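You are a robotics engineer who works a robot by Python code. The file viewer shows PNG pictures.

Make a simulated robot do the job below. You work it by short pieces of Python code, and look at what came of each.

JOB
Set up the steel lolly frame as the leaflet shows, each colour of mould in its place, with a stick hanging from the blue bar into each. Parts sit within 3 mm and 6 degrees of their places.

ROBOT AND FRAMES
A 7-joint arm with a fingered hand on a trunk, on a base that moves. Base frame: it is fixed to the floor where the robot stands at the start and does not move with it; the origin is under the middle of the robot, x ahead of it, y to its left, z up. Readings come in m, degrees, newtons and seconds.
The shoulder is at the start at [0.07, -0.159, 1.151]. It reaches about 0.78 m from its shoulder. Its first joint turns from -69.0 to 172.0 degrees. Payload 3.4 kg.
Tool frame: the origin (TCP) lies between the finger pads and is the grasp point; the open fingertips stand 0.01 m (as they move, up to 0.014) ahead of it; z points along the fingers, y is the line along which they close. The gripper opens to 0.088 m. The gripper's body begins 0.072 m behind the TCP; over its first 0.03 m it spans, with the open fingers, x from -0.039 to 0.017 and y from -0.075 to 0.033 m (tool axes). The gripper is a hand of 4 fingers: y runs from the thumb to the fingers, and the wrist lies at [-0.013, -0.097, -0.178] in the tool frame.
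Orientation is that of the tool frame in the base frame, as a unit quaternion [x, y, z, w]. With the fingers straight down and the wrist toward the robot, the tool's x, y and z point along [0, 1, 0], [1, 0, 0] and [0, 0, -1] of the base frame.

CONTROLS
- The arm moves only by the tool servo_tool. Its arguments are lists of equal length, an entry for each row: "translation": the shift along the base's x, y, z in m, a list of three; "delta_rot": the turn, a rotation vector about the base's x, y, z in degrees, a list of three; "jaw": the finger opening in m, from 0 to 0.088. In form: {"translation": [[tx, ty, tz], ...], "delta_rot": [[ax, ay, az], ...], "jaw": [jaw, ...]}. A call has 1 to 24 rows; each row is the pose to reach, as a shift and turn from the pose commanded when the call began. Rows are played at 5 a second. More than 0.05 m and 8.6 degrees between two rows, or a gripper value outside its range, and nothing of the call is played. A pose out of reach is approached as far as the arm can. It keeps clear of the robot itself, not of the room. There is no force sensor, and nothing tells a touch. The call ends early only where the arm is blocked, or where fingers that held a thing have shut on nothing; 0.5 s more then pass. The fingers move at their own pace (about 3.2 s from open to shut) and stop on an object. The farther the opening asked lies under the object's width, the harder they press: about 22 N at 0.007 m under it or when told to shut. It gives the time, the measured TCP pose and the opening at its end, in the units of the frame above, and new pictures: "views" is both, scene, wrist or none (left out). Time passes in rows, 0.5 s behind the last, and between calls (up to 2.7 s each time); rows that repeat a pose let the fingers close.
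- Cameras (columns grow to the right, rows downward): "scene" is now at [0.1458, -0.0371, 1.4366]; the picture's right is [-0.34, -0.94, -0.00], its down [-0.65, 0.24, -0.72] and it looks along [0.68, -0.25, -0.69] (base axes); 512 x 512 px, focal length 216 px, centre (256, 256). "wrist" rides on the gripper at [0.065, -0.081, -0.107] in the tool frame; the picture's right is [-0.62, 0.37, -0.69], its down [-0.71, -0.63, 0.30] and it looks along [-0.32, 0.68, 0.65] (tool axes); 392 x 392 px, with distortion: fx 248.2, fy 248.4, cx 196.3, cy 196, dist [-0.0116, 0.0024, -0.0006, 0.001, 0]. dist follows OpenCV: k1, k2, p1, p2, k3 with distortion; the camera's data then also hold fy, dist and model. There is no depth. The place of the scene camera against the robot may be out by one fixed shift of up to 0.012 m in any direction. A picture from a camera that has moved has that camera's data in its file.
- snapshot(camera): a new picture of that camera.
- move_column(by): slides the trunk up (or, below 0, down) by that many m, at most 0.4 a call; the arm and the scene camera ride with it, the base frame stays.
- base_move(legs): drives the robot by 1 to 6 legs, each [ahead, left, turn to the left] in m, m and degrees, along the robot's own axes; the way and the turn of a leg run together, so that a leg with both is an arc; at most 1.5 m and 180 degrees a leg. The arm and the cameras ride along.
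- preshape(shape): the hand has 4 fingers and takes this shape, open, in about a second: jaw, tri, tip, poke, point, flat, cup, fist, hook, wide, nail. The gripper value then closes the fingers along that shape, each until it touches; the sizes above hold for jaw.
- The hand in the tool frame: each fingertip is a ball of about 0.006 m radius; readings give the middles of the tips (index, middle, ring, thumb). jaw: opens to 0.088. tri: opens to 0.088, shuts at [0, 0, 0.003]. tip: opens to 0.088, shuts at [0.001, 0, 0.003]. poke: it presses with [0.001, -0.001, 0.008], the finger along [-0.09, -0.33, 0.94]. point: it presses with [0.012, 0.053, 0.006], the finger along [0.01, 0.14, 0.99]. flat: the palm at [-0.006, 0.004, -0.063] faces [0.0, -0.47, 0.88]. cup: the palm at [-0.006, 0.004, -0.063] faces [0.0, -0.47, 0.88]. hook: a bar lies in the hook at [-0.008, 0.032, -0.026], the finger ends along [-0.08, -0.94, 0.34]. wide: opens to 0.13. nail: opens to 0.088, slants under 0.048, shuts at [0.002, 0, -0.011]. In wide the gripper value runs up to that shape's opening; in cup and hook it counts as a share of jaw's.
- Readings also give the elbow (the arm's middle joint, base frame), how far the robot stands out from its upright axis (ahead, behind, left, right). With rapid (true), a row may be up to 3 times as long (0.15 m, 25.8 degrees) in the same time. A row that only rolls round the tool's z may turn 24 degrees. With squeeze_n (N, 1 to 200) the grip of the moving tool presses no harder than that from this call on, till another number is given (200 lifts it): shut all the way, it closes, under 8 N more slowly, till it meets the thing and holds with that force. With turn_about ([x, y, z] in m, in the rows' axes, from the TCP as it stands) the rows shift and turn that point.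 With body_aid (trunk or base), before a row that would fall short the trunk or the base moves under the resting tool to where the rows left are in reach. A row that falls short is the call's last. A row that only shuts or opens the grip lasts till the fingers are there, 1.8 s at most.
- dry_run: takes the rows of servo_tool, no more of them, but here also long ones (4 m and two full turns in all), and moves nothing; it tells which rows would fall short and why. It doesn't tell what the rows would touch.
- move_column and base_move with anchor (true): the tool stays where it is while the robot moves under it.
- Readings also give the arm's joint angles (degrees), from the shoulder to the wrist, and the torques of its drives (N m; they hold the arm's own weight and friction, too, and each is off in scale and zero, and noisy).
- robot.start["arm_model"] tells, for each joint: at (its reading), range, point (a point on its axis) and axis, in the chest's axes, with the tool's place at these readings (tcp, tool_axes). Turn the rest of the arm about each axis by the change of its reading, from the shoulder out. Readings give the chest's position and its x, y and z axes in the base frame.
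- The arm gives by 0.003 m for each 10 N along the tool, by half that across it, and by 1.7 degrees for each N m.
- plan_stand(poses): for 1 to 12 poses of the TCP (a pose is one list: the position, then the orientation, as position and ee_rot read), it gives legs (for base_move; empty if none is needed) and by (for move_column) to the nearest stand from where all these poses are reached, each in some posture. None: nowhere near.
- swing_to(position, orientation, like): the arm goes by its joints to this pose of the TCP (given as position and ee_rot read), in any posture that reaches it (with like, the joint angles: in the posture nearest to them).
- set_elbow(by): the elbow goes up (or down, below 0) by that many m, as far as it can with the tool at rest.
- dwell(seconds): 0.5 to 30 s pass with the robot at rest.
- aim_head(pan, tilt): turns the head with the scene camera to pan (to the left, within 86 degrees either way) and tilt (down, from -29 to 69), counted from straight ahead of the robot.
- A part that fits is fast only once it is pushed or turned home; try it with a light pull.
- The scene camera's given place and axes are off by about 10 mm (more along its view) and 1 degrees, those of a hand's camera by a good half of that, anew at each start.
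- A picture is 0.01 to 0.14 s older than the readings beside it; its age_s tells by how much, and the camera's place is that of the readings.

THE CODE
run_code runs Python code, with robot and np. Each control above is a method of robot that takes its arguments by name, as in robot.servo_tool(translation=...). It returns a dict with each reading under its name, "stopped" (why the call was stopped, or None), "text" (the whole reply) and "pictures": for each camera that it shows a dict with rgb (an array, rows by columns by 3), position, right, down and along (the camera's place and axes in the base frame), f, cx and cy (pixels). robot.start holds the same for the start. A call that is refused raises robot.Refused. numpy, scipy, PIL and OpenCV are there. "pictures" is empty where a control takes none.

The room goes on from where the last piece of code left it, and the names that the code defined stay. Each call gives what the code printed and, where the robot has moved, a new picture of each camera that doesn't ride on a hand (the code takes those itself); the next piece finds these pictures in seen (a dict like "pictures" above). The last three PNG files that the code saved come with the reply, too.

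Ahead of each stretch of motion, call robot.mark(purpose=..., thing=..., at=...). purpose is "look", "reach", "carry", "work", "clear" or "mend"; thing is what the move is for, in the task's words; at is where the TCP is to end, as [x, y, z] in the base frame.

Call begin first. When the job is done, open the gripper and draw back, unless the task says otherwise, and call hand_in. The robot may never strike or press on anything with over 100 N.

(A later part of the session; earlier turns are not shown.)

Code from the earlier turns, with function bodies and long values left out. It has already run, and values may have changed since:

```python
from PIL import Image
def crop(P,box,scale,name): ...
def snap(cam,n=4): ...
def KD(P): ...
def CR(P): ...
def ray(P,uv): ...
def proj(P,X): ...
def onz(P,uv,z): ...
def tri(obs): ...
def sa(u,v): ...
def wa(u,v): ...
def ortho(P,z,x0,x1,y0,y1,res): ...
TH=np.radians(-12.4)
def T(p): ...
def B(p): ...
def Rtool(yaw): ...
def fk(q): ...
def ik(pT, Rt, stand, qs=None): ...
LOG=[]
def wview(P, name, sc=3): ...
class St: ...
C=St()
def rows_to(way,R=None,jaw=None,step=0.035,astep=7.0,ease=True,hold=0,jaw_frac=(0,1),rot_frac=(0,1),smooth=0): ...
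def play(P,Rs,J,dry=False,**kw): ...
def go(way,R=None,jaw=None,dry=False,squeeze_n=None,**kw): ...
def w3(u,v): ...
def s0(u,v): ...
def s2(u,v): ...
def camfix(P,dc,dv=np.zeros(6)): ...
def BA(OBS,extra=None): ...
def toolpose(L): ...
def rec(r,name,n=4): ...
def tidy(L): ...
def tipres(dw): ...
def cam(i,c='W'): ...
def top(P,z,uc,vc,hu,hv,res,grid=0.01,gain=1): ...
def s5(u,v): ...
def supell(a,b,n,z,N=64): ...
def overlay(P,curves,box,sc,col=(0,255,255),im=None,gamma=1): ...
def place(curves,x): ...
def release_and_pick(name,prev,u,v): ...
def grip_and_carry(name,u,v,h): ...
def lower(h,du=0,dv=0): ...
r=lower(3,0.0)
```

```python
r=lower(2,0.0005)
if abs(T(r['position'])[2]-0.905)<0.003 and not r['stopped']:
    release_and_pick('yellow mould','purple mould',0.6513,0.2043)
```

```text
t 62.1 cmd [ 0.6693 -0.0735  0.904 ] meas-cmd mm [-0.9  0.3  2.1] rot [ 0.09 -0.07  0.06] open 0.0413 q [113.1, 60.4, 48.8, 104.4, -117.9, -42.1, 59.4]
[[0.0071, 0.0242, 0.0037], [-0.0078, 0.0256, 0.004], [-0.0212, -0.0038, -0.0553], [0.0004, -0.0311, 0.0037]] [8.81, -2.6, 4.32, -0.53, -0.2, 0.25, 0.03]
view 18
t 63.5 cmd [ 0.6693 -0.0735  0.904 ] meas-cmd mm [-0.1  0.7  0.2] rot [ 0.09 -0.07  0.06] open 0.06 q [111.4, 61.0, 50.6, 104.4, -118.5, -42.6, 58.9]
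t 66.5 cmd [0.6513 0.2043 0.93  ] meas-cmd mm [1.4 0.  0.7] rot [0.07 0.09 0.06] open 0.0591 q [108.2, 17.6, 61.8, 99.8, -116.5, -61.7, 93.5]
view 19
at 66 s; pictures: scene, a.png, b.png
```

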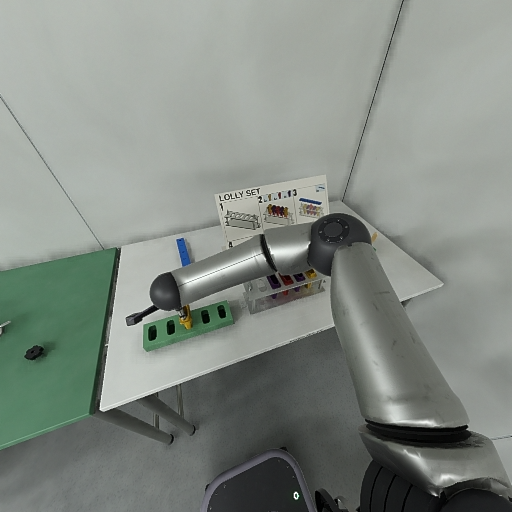

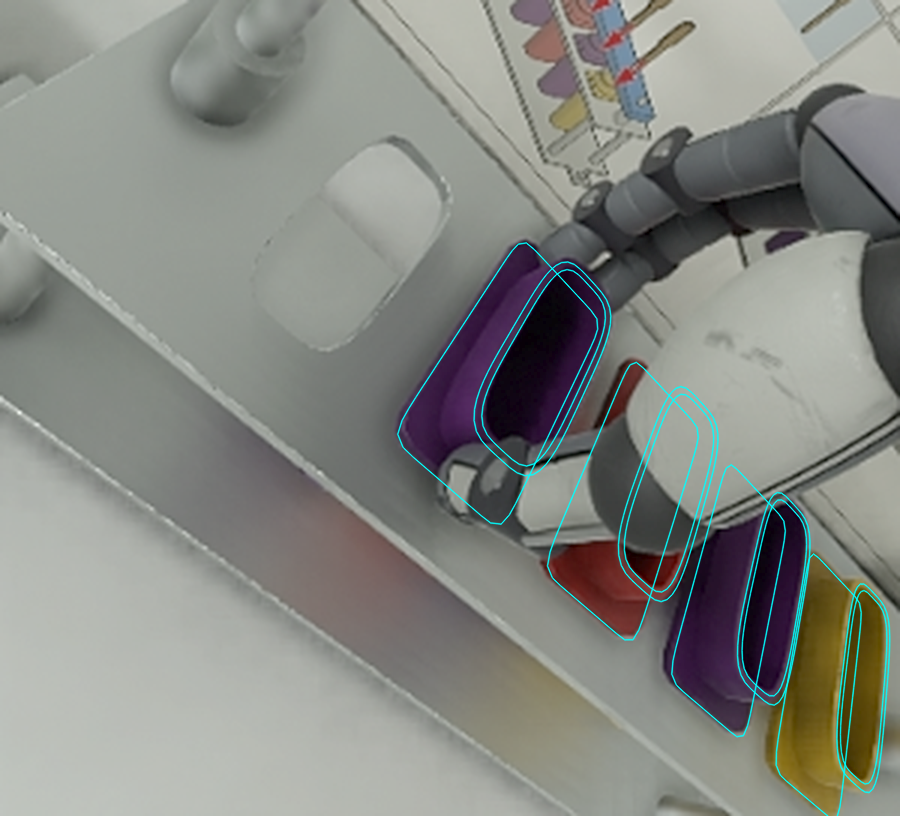

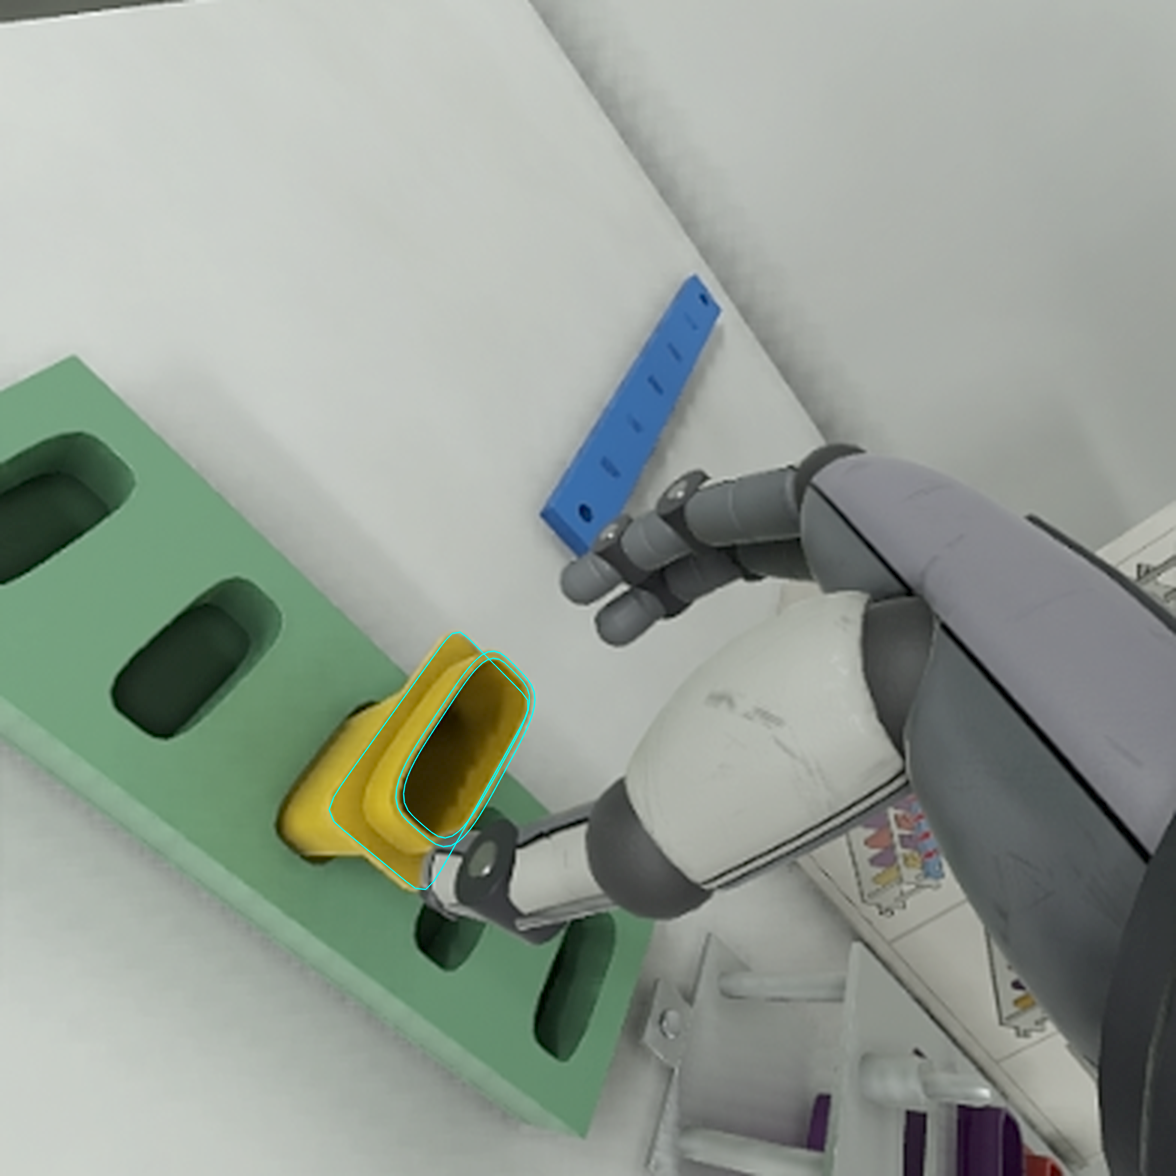

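```python
grip_and_carry('yellow mould',0.6513,0.2045,1)
```

```text
t 67.5 cmd [0.6513 0.2045 0.902 ] meas-cmd mm [-0.2  0.6  0.3] rot [0.07 0.09 0.06] open 0.0591 q [105.5, 16.3, 59.6, 98.7, -119.9, -59.9, 96.4]
t 69.6 cmd [0.6513 0.2045 0.902 ] meas-cmd mm [0.9 0.5 1.7] rot [ 0.02 -0.16  0.06] open 0.0426 q [105.6, 16.3, 59.6, 98.8, -120.0, -60.0, 96.5]
[[0.0067, 0.0226, 0.0042], [-0.0067, 0.0259, 0.0031], [-0.0213, -0.0063, -0.0507], [-0.001, -0.0323, 0.0032]]
view 20
t 73.0 cmd [ 0.669  -0.0315  0.99  ] meas-cmd mm [ 1.1 -1.1  1.3] rot [ 0.09 -0.07  0.06] open 0.0415 q [119.3, 58.1, 57.6, 107.8, -108.5, -54.8, 56.8]
view 21
at 73 s; pictures: scene, b.png
```

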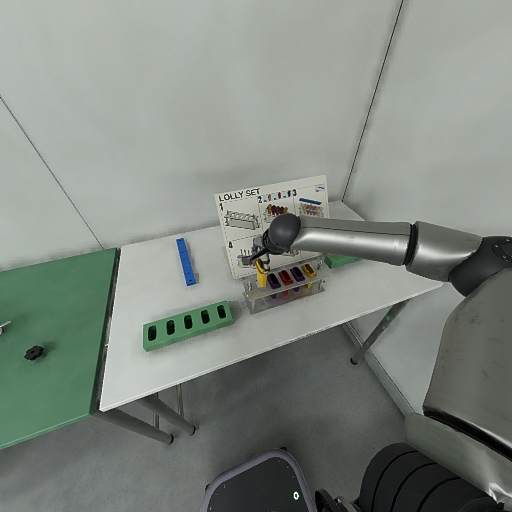

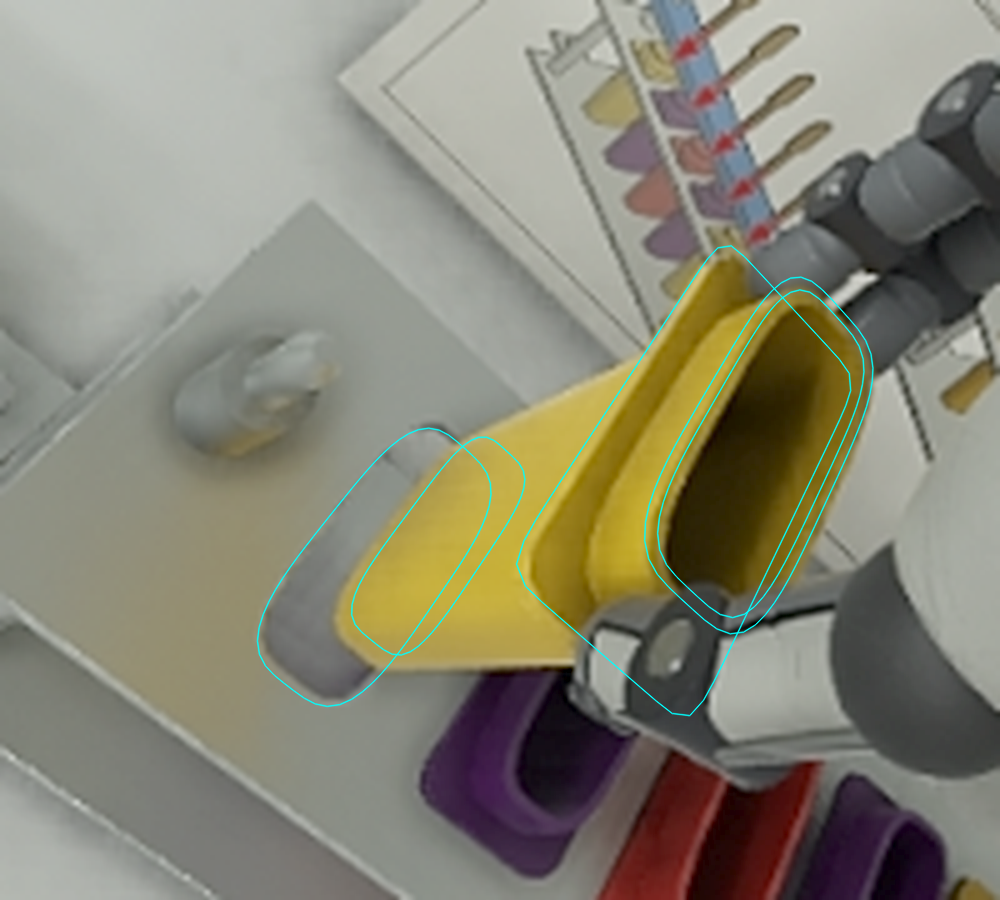

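```python
r=lower(1,0.0012,0.0003)
Image.fromarray(np.hstack([top(cam(i),0.8268,0.945,0.185,0.145,0.03,0.00025) for i in (1,2,3,7,19)])).save('b.png')
```

```text
t 74.9 cmd [ 0.6702 -0.0312  0.904 ] meas-cmd mm [0.3 1.  1.6] rot [ 0.09 -0.07  0.06] open 0.0415 q [108.5, 56.1, 54.6, 106.1, -121.6, -46.8, 66.3]
[[0.0068, 0.0227, 0.0027], [-0.0077, 0.0264, 0.0036], [-0.0208, -0.0032, -0.0552], [-0.0004, -0.0323, 0.0019]] [9.23, -2.22, 4.02, -0.72, -0.25, 0.05, 0.01]
view 22
at 75 s; pictures: scene, a.png, b.png
```

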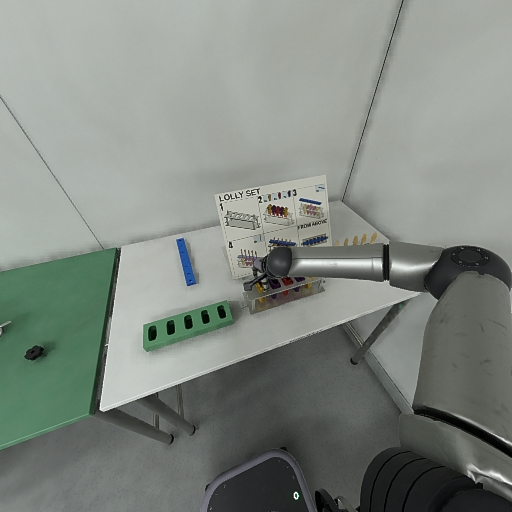

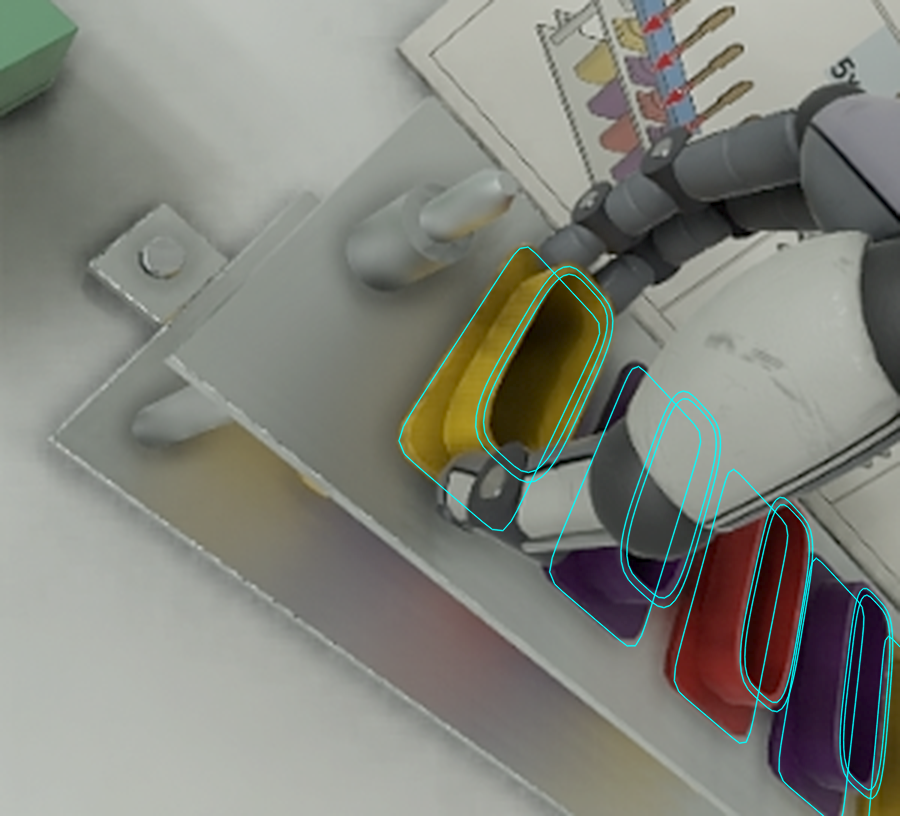

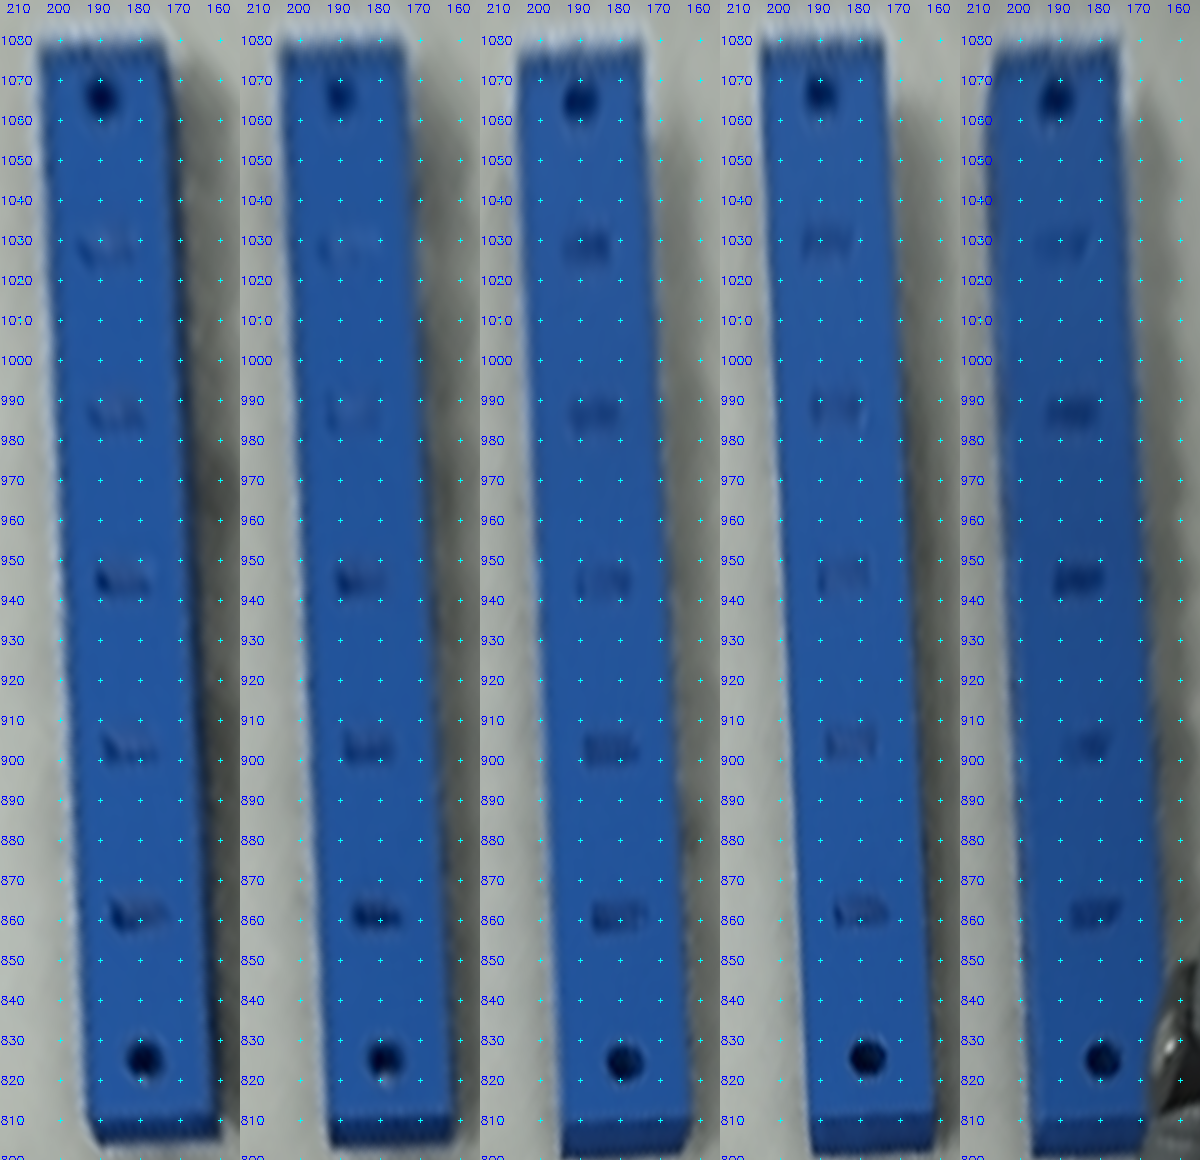

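```python
P=cam(21,'S')
print('table edge',T(onz(P,(101,409),0.817)),T(onz(P,(443,285),0.817)))
print('legs',T(onz(P,(190,431),0.0)),T(onz(P,(168,440),0.0)),T(onz(P,(355,361),0.0)))
print('leaf BR',T(onz(cam(2),w3(795,945),0.824)))
qn=np.array(r['joint angles'])
for st in ([0.35,0.08,1.15,0],[0.33,0.08,1.15,25],[0.33,0.08,1.15,40],[0.31,0.10,1.15,40],[0.33,0.08,1.10,25]):
    print(st)
    for p,y in (([0.945,0.184,0.827],-87.3),([0.945,0.184,0.95],-87.3),([0.945,0.184,0.827],92.7)):
        print('  ',p,y,*ik(p,Rtool(y),st,qn))
for st in ([0.22,0.0,1.15,0],[0.2,-0.15,1.15,0],[0.17,-0.03,1.15,25],[0.15,-0.2,1.15,30]):
    print(st)
    for p,y in (([0.669,-0.115,0.92],0),([0.669,-0.03,0.95],-90),([0.669,-0.03,1.03],-90),([0.725,-0.505,0.92],-90),([0.725,-0.505,1.03],-90),([0.669,-0.03,0.95],90),([0.669,-0.03,1.03],90),([0.725,-0.505,0.92],90),([0.725,-0.505,1.03],90)):
        print('  ',p,y,*ik(p,Rtool(y),st,qn))
crop(LOG[21]['S'],(80,330,400,512),4,'a.png')
crop(LOG[5]['W'],(190,280,330,392),9,'b.png')
crop(LOG[6]['W'],(210,260,392,392),7,'c.png')
```

```text
table edge [0.5117 0.4298 0.817 ] [ 0.4981 -0.6559  0.817 ]
legs [0.5569 0.3944 0.    ] [0.5593 0.504  0.    ] [ 0.547  -0.6299 -0.    ]
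leaf BR [ 0.7859 -0.3895  0.824 ]
[0.35, 0.08, 1.15, 0]
   [0.945, 0.184, 0.827] -87.3 [  74.  -23.   90.   21. -129.  -94.  132.] 45.8 [0.66 0.06 1.08]
   [0.945, 0.184, 0.95] -87.3 [  88.  -23.   90.   23. -120. -106.  128.] 35.1 [0.67 0.06 1.14]
   [0.945, 0.184, 0.827] 92.7 [  81.  -16.    3.   11. -146.   64.   89.] 7.5 [0.68 0.   1.08]
[0.33, 0.08, 1.15, 25]
   [0.945, 0.184, 0.827] -87.3 [  77.   -3.   74.   11. -106.  -96.  129.] 4.8 [0.69 0.12 1.08]
   [0.945, 0.184, 0.95] -87.3 [104.  -2.  25.  34. -53. -96. 131.] 0.0 [0.7  0.1  1.19]
   [0.945, 0.184, 0.827] 92.7 [ 101.    5.  -14.   53. -117.   57.   65.] 0.0 [0.73 0.05 1.18]
[0.33, 0.08, 1.15, 40]
   [0.945, 0.184, 0.827] -87.3 [ 96.  22.  31.  50. -67. -84. 145.] 0.0 [0.75 0.1  1.16]
   [0.945, 0.184, 0.95] -87.3 [118.  16.  10.  61. -48. -85. 138.] 0.0 [0.72 0.11 1.25]
   [0.945, 0.184, 0.827] 92.7 [ 93.  60.  55.  68. -33. -43. -76.] 0.0 [ 0.76 -0.07  1.14]
[0.31, 0.1, 1.15, 40]
   [0.945, 0.184, 0.827] -87.3 [ 93.  26.  37.  46. -73. -86. 141.] 0.0 [0.73 0.11 1.14]
   [0.945, 0.184, 0.95] -87.3 [117.  17.   8.  57. -47. -84. 133.] 0.0 [0.71 0.13 1.25]
   [0.945, 0.184, 0.827] 92.7 [ 91.  59.  56.  61. -29. -47. -82.] 0.0 [ 0.74 -0.05  1.14]
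[0.33, 0.08, 1.1, 25]
   [0.945, 0.184, 0.827] -87.3 [ 88.   1.  54.  24. -84. -99. 133.] 0.0 [0.71 0.1  1.07]
   [0.945, 0.184, 0.95] -87.3 [ 109.   -3.   21.   34.  -48. -100.  127.] 0.0 [0.7  0.1  1.17]
   [0.945, 0.184, 0.827] 92.7 [ 96.  38.  55.  59. -30. -49. -73.] 0.0 [ 0.74 -0.07  1.11]
[0.22, 0.0, 1.15, 0]
   [0.669, -0.115, 0.92] 0 [ 113.   56.   53.  131. -132.  -62.   89.] 0.0 [ 0.46 -0.38  1.2 ]
   [0.669, -0.03, 0.95] -90 [ 108.   12.   65.   95.  -82. -104.  165.] 0.0 [ 0.56 -0.19  1.23]
   [0.669, -0.03, 1.03] -90 [134.   3.  48.  94. -58. -93. 153.] 0.0 [ 0.5  -0.15  1.33]
   [0.725, -0.505, 0.92] -90 [127.  46.   8.  73. -86. -58. 107.] 0.0 [ 0.47 -0.35  1.25]
   [0.725, -0.505, 1.03] -90 [136.  57.  29.  73. -99. -81.  97.] 0.0 [ 0.42 -0.38  1.25]
   [0.669, -0.03, 0.95] 90 [113.  44.  57. 105. -47. -43. -54.] 0.0 [ 0.5  -0.34  1.22]
   [0.669, -0.03, 1.03] 90 [119.  46.  64. 104. -44. -54. -49.] 0.0 [ 0.48 -0.34  1.24]
   [0.725, -0.505, 0.92] 90 [  92.   47.   16.   11.    9.  -98. -133.] 41.6 [ 0.49 -0.36  1.13]
   [0.725, -0.505, 1.03] 90 [ 105.   49.   42.   11.  -23. -107. -125.] 43.1 [ 0.49 -0.36  1.18]
[0.2, -0.15, 1.15, 0]
   [0.669, -0.115, 0.92] 0 [ 111.   21.   59.  115. -122.  -66.  105.] 0.0 [ 0.53 -0.38  1.23]
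   [0.669, -0.03, 0.95] -90 [ 106.  -23.   57.   53.  -68. -105.  155.] 0.0 [ 0.51 -0.18  1.21]
   [0.669, -0.03, 1.03] -90 [ 118.  -23.   57.   51.  -60. -109.  149.] 0.0 [ 0.5  -0.18  1.25]
   [0.725, -0.505, 0.92] -90 [125.  36.  21.  86. -87. -70. 127.] 0.0 [ 0.48 -0.46  1.26]
   [0.725, -0.505, 1.03] -90 [137.  40.  27.  86. -86. -84. 117.] 0.0 [ 0.44 -0.48  1.3 ]
   [0.669, -0.03, 0.95] 90 [ 94.  21.  81.  88. -68. -49. -31.] 0.0 [ 0.54 -0.38  1.16]
   [0.669, -0.03, 1.03] 90 [108.  20.  76.  87. -53. -51. -34.] 0.0 [ 0.53 -0.38  1.23]
   [0.725, -0.505, 0.92] 90 [ 105.   24.  -28.   41. -129.   92.   44.] 0.0 [ 0.52 -0.43  1.19]
   [0.725, -0.505, 1.03] 90 [ 115.   48.   42.   41.  -21.  -95. -105.] 0.0 [ 0.46 -0.5   1.22]
[0.17, -0.03, 1.15, 25]
   [0.669, -0.115, 0.92] 0 [ 102.   91.   66.  134. -135.  -71.   78.] 0.0 [ 0.44 -0.39  1.14]
   [0.669, -0.03, 0.95] -90 [135.  12.  17.  99. -53. -75. 155.] 0.0 [ 0.51 -0.1   1.33]
   [0.669, -0.03, 1.03] -90 [145.  14.  19.  98. -50. -85. 149.] 0.0 [ 0.49 -0.12  1.36]
   [0.725, -0.505, 0.92] -90 [150.  56. -32.  73. -75. -50. 104.] 0.0 [ 0.49 -0.32  1.26]
   [0.725, -0.505, 1.03] -90 [157.  42. -43.  73. -55. -53.  89.] 0.0 [ 0.47 -0.29  1.32]
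   [0.669, -0.03, 0.95] 90 [ 144.   13.  -18.  108. -125.   48.   49.] 0.0 [ 0.49 -0.13  1.35]
   [0.669, -0.03, 1.03] 90 [119.  76.  67. 107. -59. -64. -40.] 0.0 [ 0.49 -0.35  1.19]
   [0.725, -0.505, 0.92] 90 [  88.   76.   52.   11.  -24.  -98. -131.] 44.0 [ 0.49 -0.35  1.13]
   [0.725, -0.505, 1.03] 90 [ 122.   75.   42.   11.  -43. -109. -125.] 45.5 [ 0.49 -0.35  1.18]
[0.15, -0.2, 1.15, 30]
   [0.669, -0.115, 0.92] 0 [ 120.   50.   44.  120. -124.  -68.  108.] 0.0 [ 0.54 -0.39  1.23]
   [0.669, -0.03, 0.95] -90 [116.  -1.  27.  62. -46. -93. 153.] 0.0 [ 0.51 -0.15  1.25]
   [0.669, -0.03, 1.03] -90 [126.  -5.  22.  60. -37. -98. 146.] 0.0 [ 0.48 -0.15  1.29]
   [0.725, -0.505, 0.92] -90 [151.  50. -21.  92. -81. -61. 128.] 0.0 [ 0.49 -0.44  1.29]
   [0.725, -0.505, 1.03] -90 [160.  34. -31.  91. -62. -62. 113.] 0.0 [ 0.46 -0.4   1.35]
   [0.669, -0.03, 0.95] 90 [114.  49.  53.  95. -54. -38. -35.] 0.0 [ 0.55 -0.38  1.22]
   [0.669, -0.03, 1.03] 90 [122.  49.  56.  94. -51. -48. -32.] 0.0 [ 0.54 -0.38  1.24]
   [0.725, -0.505, 0.92] 90 [ 103.   89.   63.   50.  -44.  -87. -104.] 0.0 [ 0.46 -0.53  1.15]
   [0.725, -0.505, 1.03] 90 [ 116.   89.   77.   50.  -60. -104.  -92.] 0.0 [ 0.46 -0.53  1.16]
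at 75 s; pictures: a.png, b.png, c.png
```

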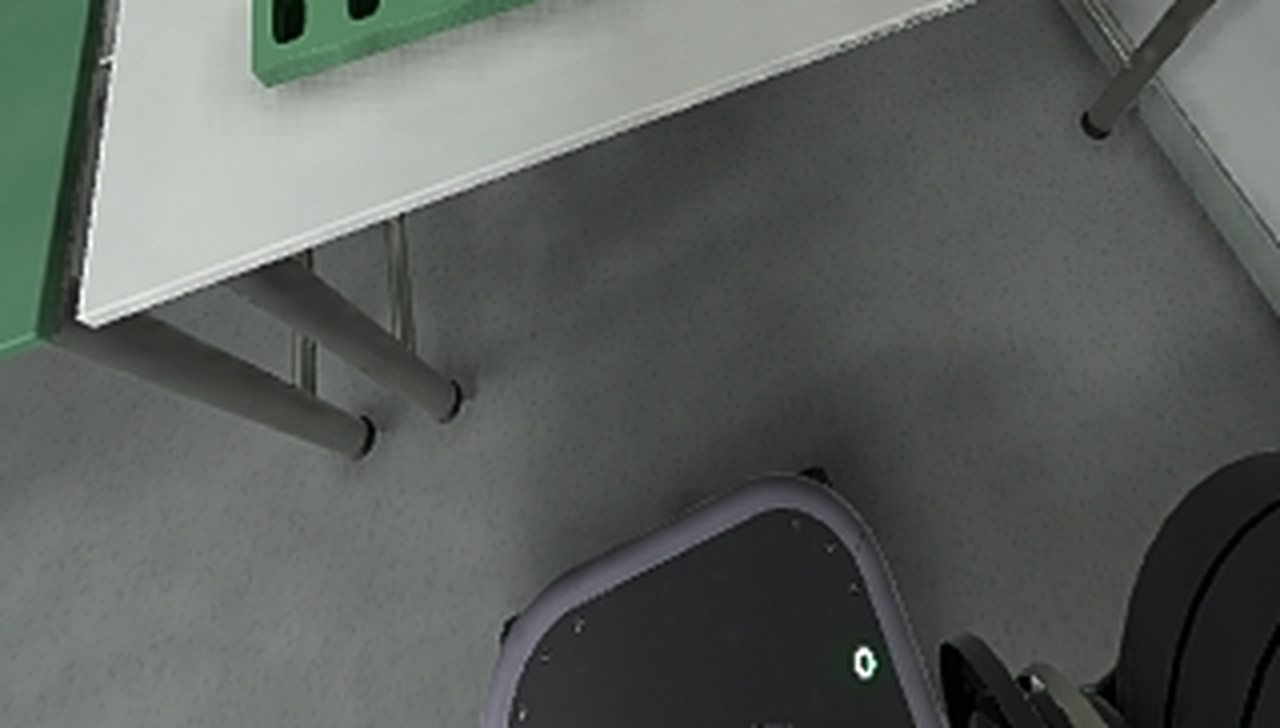

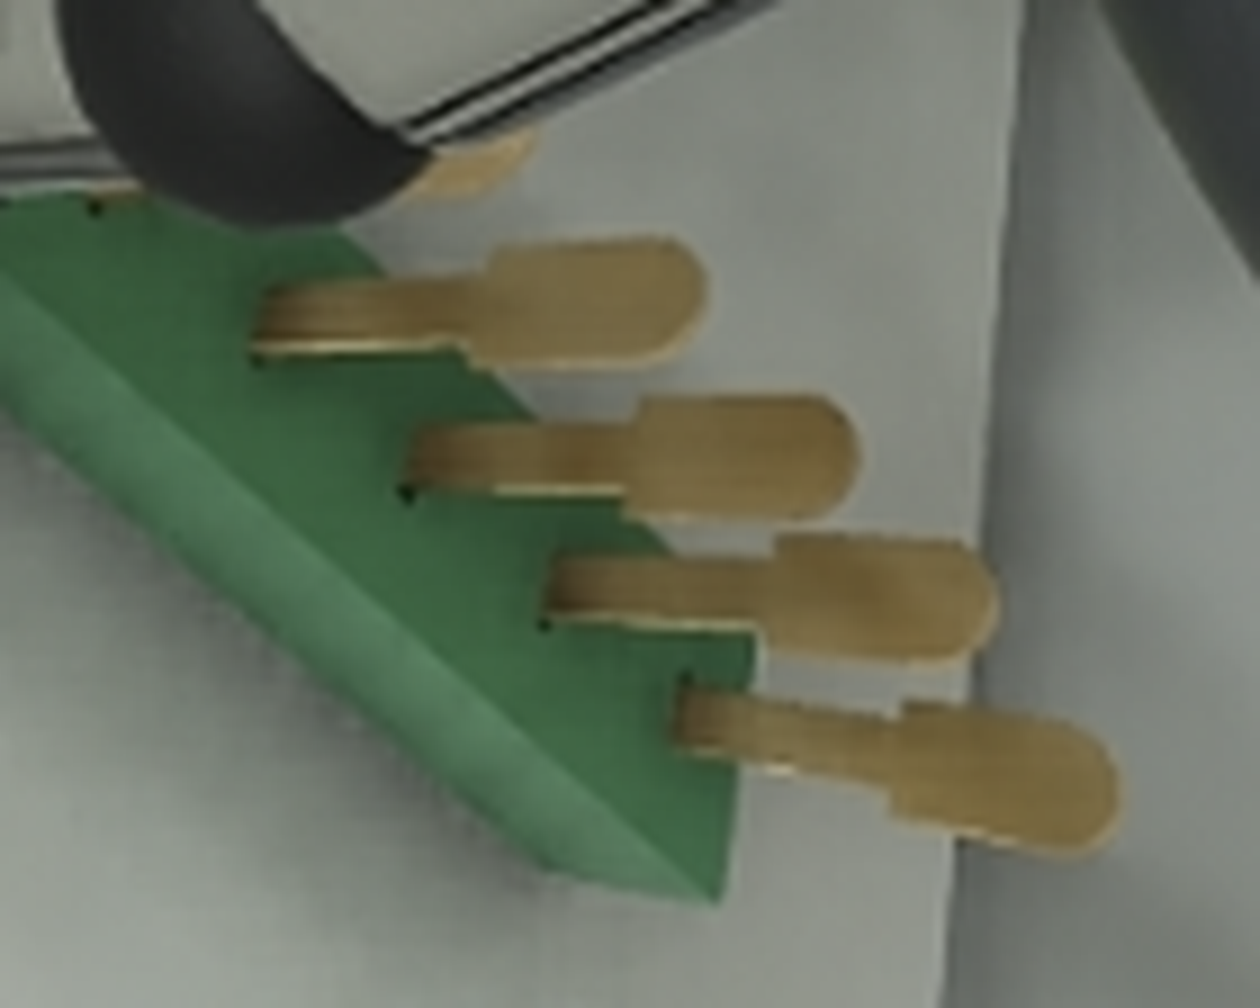

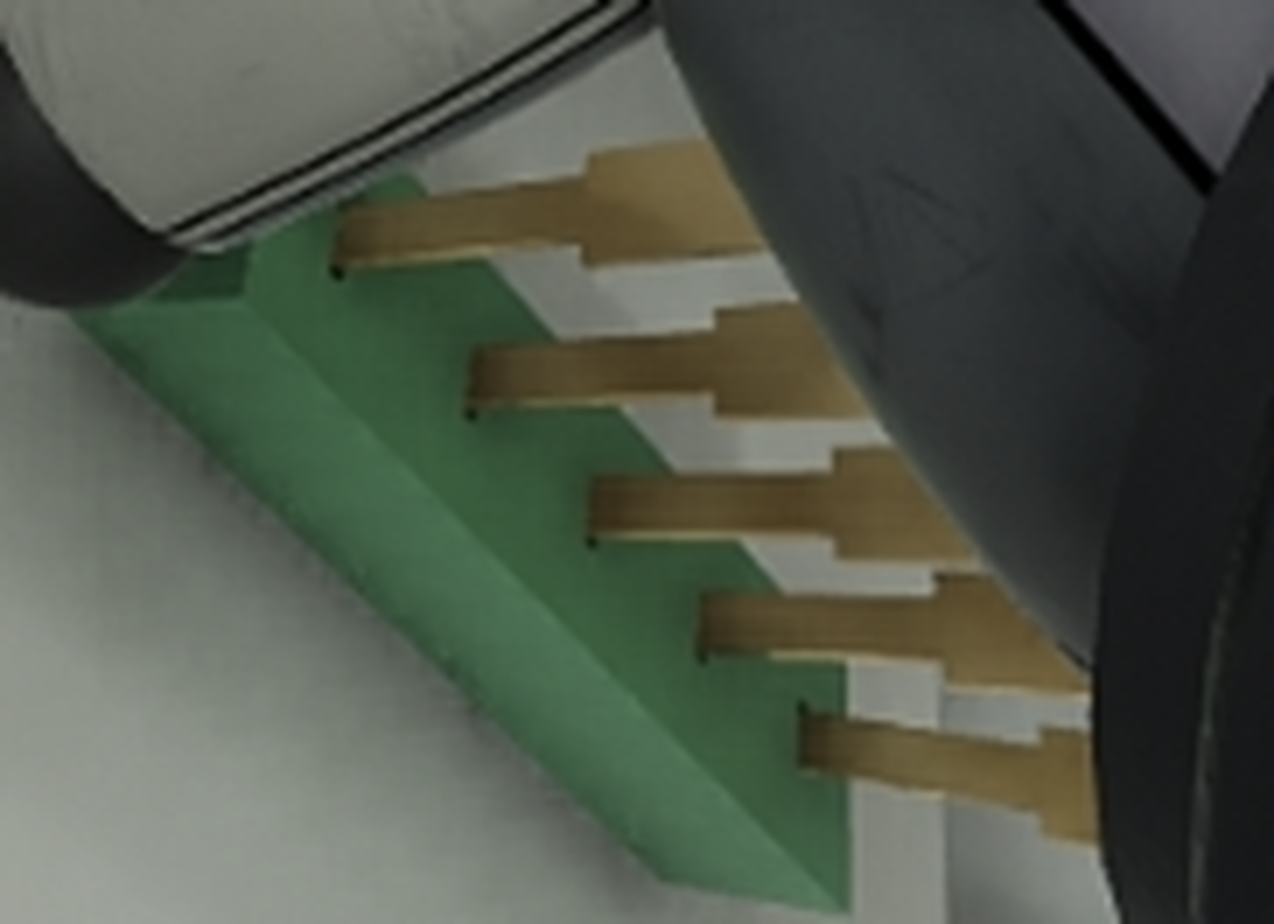

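```python
def leg_to(r,u,v,hd):
    x,y,h=r['robot x, y, heading']; d=B([u,v,0])[:2]-[x,y]; turn=np.degrees(TH)+hd-h
    a=np.radians(h+turn/2); k=1/np.sinc(np.radians(turn)/2/np.pi)
    return [float(k*(d[0]*np.cos(a)+d[1]*np.sin(a))),float(k*(-d[0]*np.sin(a)+d[1]*np.cos(a))),float(turn)]
def resync(r,L=None):
    tidy(L); C.p=T(L['tp'])-[0.0002,0,0.0008]; C.R=L['tR']; L['cp']=C.p.copy(); L['cR']=C.R
robot.mark(purpose='clear',thing='yellow mould',at=list(B([0.67,-0.031,0.985])))
go([C.p],jaw=0.06)
r=go([[C.p[0],C.p[1],0.985]],step=0.03)
L=rec(r,'moulds done',6)
crop(L['W'],(0,0,392,392),3,'a.png')
robot.mark(purpose='reach',thing='blue bar',at=list(B([0.945,0.184,0.828])))
leg=leg_to(r,0.315,0.11,40);print(leg)
r=robot.base_move(legs=[leg]);print(r['text'])
L=rec(r,'standB',6);resync(r,L);print(C.p,T(r['chest position']))
crop(L['W'],(0,0,392,392),2,'b.png')
```

```text
t 76.0 cmd [ 0.6702 -0.0312  0.904 ] meas-cmd mm [-0.5  0.3  0.9] rot [0.07 0.09 0.06] open 0.061 q [108.4, 56.1, 54.6, 106.1, -121.7, -46.7, 66.4]
t 77.4 cmd [ 0.6702 -0.0312  0.985 ] meas-cmd mm [0.5 1.  0.9] rot [ 0.09 -0.07  0.06] open 0.06 q [119.1, 57.7, 56.6, 107.7, -109.1, -53.9, 57.6]
view 23
[0.16870332821610154, -0.11518579805995063, 40.0]
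time_s: 79.7
position: [0.9031, 0.1255, 0.9869]
ee_rot: [0.519, 0.855, 0.001, -0.001]
opening: 0.06
shape: tri
fingertips: [[0.0078, 0.036, 0.0036], [-0.008, 0.0363, 0.0026], [-0.0208, -0.0066, -0.0477], [-0.0012, -0.0377, 0.0017]]
joint angles: [119.1, 57.5, 56.6, 107.6, -109.0, -53.9, 57.6]
joint torques: [9.48, -3.39, 5.1, -1.4, -0.19, 0.29, -0.04]
elbow: [0.7063, -0.1919, 1.2199]
trunk travel left (down, up): [-0.773, 0.067]
robot x, y, heading: [0.3269, 0.0389, 27.5]
stands out: [0.608, 0.249, 0.266, 0.458]
chest position: [0.3304, 0.0386, 1.1489]
chest axes: [[0.8867, 0.4624, 0.0004], [-0.4624, 0.8867, 0.0012], [0.0002, -0.0012, 1.0]]
head pan, tilt: [-20.1, 43.8]
view 24
[0.8554 0.3161 0.9852] [0.3144 0.1086 1.1489]
at 80 s; pictures: scene, a.png, b.png
```

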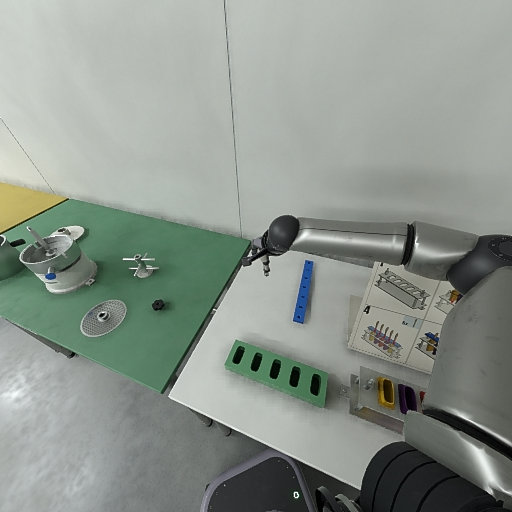

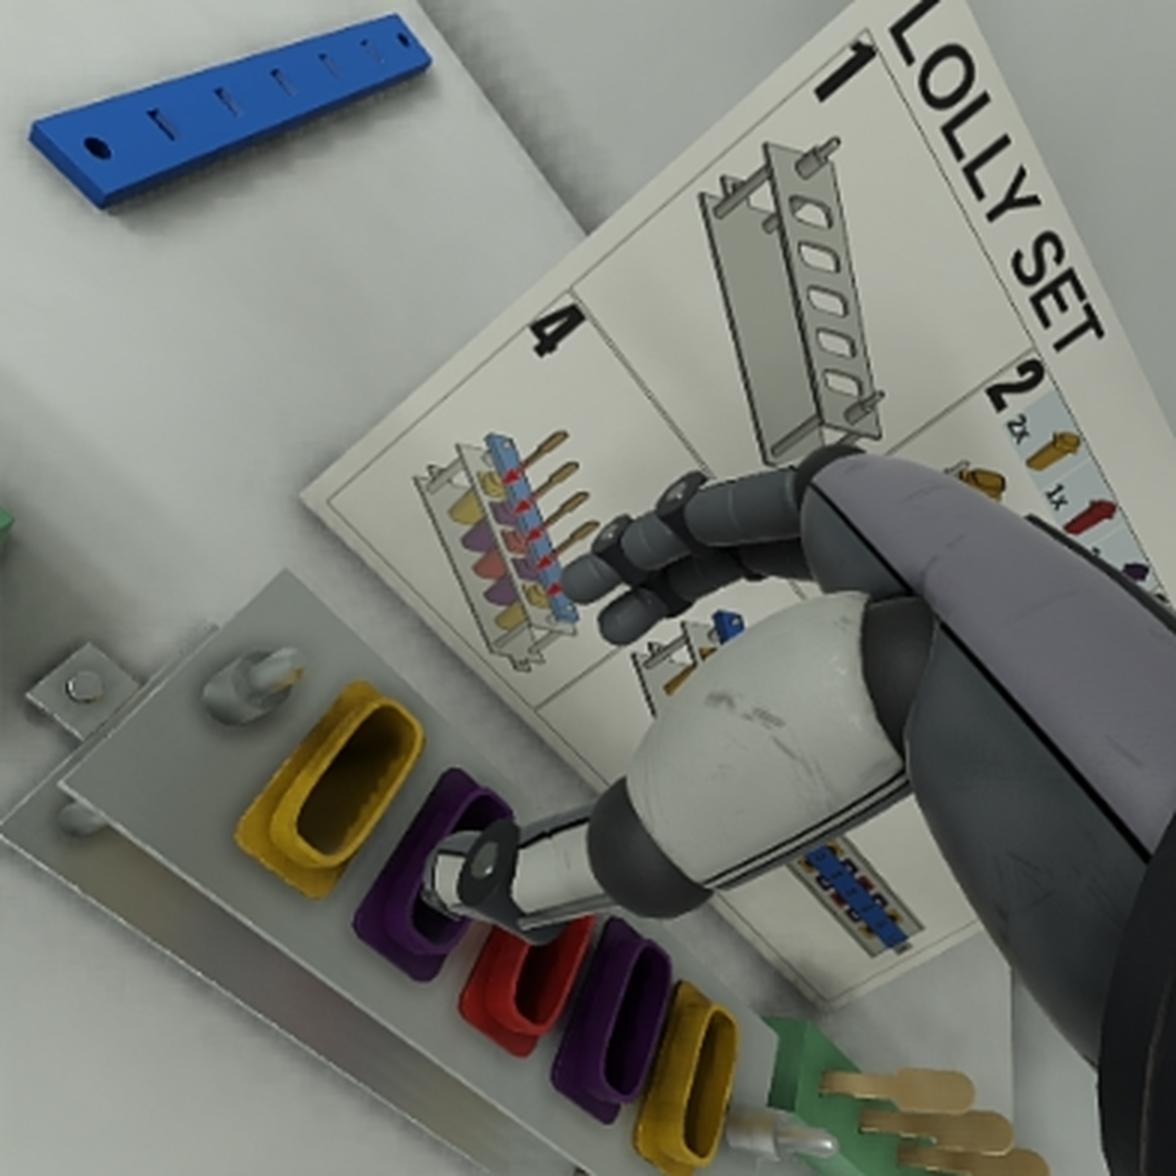

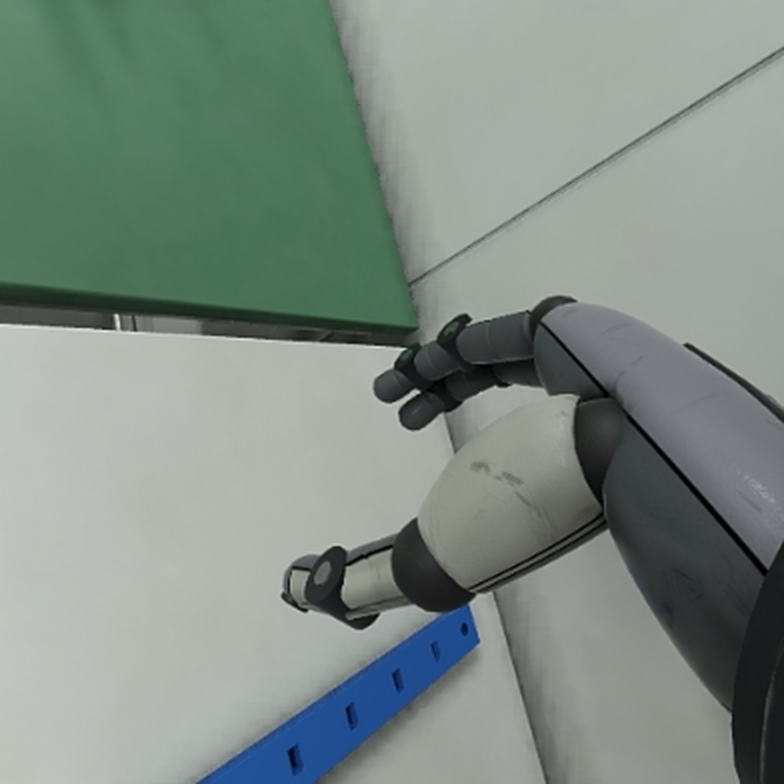

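```python
P_,R_,J_=rows_to([[0.93,0.20,0.93],[0.945,0.184,0.87]],Rtool(-87.3),jaw=0.05,astep=7.5,smooth=2)
print(len(P_)); print(play(P_,R_,J_,dry=True)['text'])
print(play(np.vstack([P_,[0.945,0.184,0.826]]),R_+[R_[-1]],np.r_[J_,0.05],dry=True)['text'])
q=np.array(r['joint angles'])
for p,R in list(zip(P_,R_))[::3]:
    q,e,el=ik(p,R,[0.3144,0.1086,1.15,39.9],q); print(p,q,e,el)
```

```text
23
every row is in reach
fingertips at the last pose, as now bent (base frame): [[0.964, -0.061, 0.867], [0.95, -0.058, 0.867], [0.944, -0.014, 0.917], [0.969, 0.013, 0.868]]
every row is in reach
fingertips at the last pose, as now bent (base frame): [[0.964, -0.061, 0.823], [0.95, -0.058, 0.823], [0.944, -0.014, 0.873], [0.969, 0.013, 0.824]]
[0.8579 0.3122 0.9833] [ 118.   58.   57.  108. -111.  -56.   61.] 0.0 [ 0.73 -0.04  1.22]
[0.8682 0.2961 0.9757] [ 121.   56.   52.  108. -114.  -60.   75.] 0.0 [ 0.73 -0.03  1.23]
[0.8822 0.2743 0.9653] [ 125.   52.   44.  107. -114.  -65.   93.] 0.0 [ 0.73 -0.02  1.24]
[0.8987 0.2487 0.9529] [ 128.   44.   35.  103. -107.  -68.  110.] 0.0 [0.73 0.01 1.26]
[0.9157 0.2227 0.9377] [128.  35.  25.  94. -94. -69. 123.] 0.0 [0.72 0.05 1.28]
[0.9302 0.2015 0.9177] [124.  27.  18.  83. -78. -70. 131.] 0.0 [0.72 0.08 1.27]
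[0.939  0.1904 0.894 ] [117.  18.   7.  71. -56. -69. 133.] 0.0 [0.71 0.13 1.25]
[0.9438 0.1852 0.8747] [110.  11.  -4.  59. -36. -71. 131.] 0.0 [0.71 0.16 1.22]
at 80 s; pictures: scene
```

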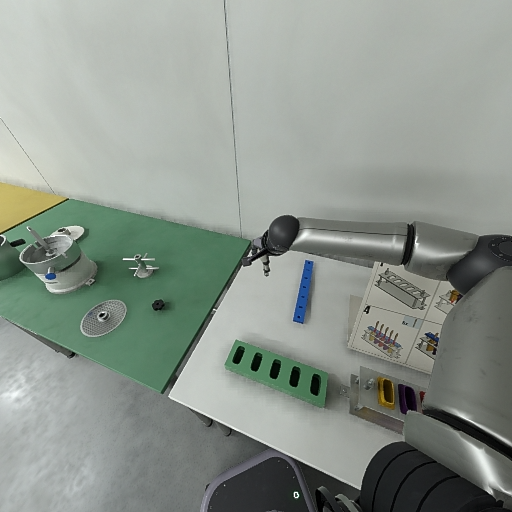

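```python
r=play(P_,R_,J_); print(T(r['elbow']),r['fingertips'])
L=rec(r,'hover bar',6)
crop(L['W'],(0,0,392,392),3,'a.png')
Image.fromarray(np.hstack([top(cam(i),0.8268,0.945,0.185,0.145,0.03,0.00025) for i in (23,24,25)])).save('b.png')
```

```text
t 84.8 cmd [0.945 0.184 0.87 ] meas-cmd mm [ 0.1 -0.2 -0.3] rot [0.33 0.16 0.3 ] open 0.0498 q [94.8, 36.6, 56.2, 56.7, -90.4, -96.9, 144.7]
[0.7478 0.0732 1.1529] [[0.0068, 0.0307, 0.0028], [-0.0076, 0.0312, 0.0038], [-0.0208, -0.0066, -0.0477], [0.0002, -0.0313, 0.0033]]
view 25
at 85 s; pictures: scene, a.png, b.png
```

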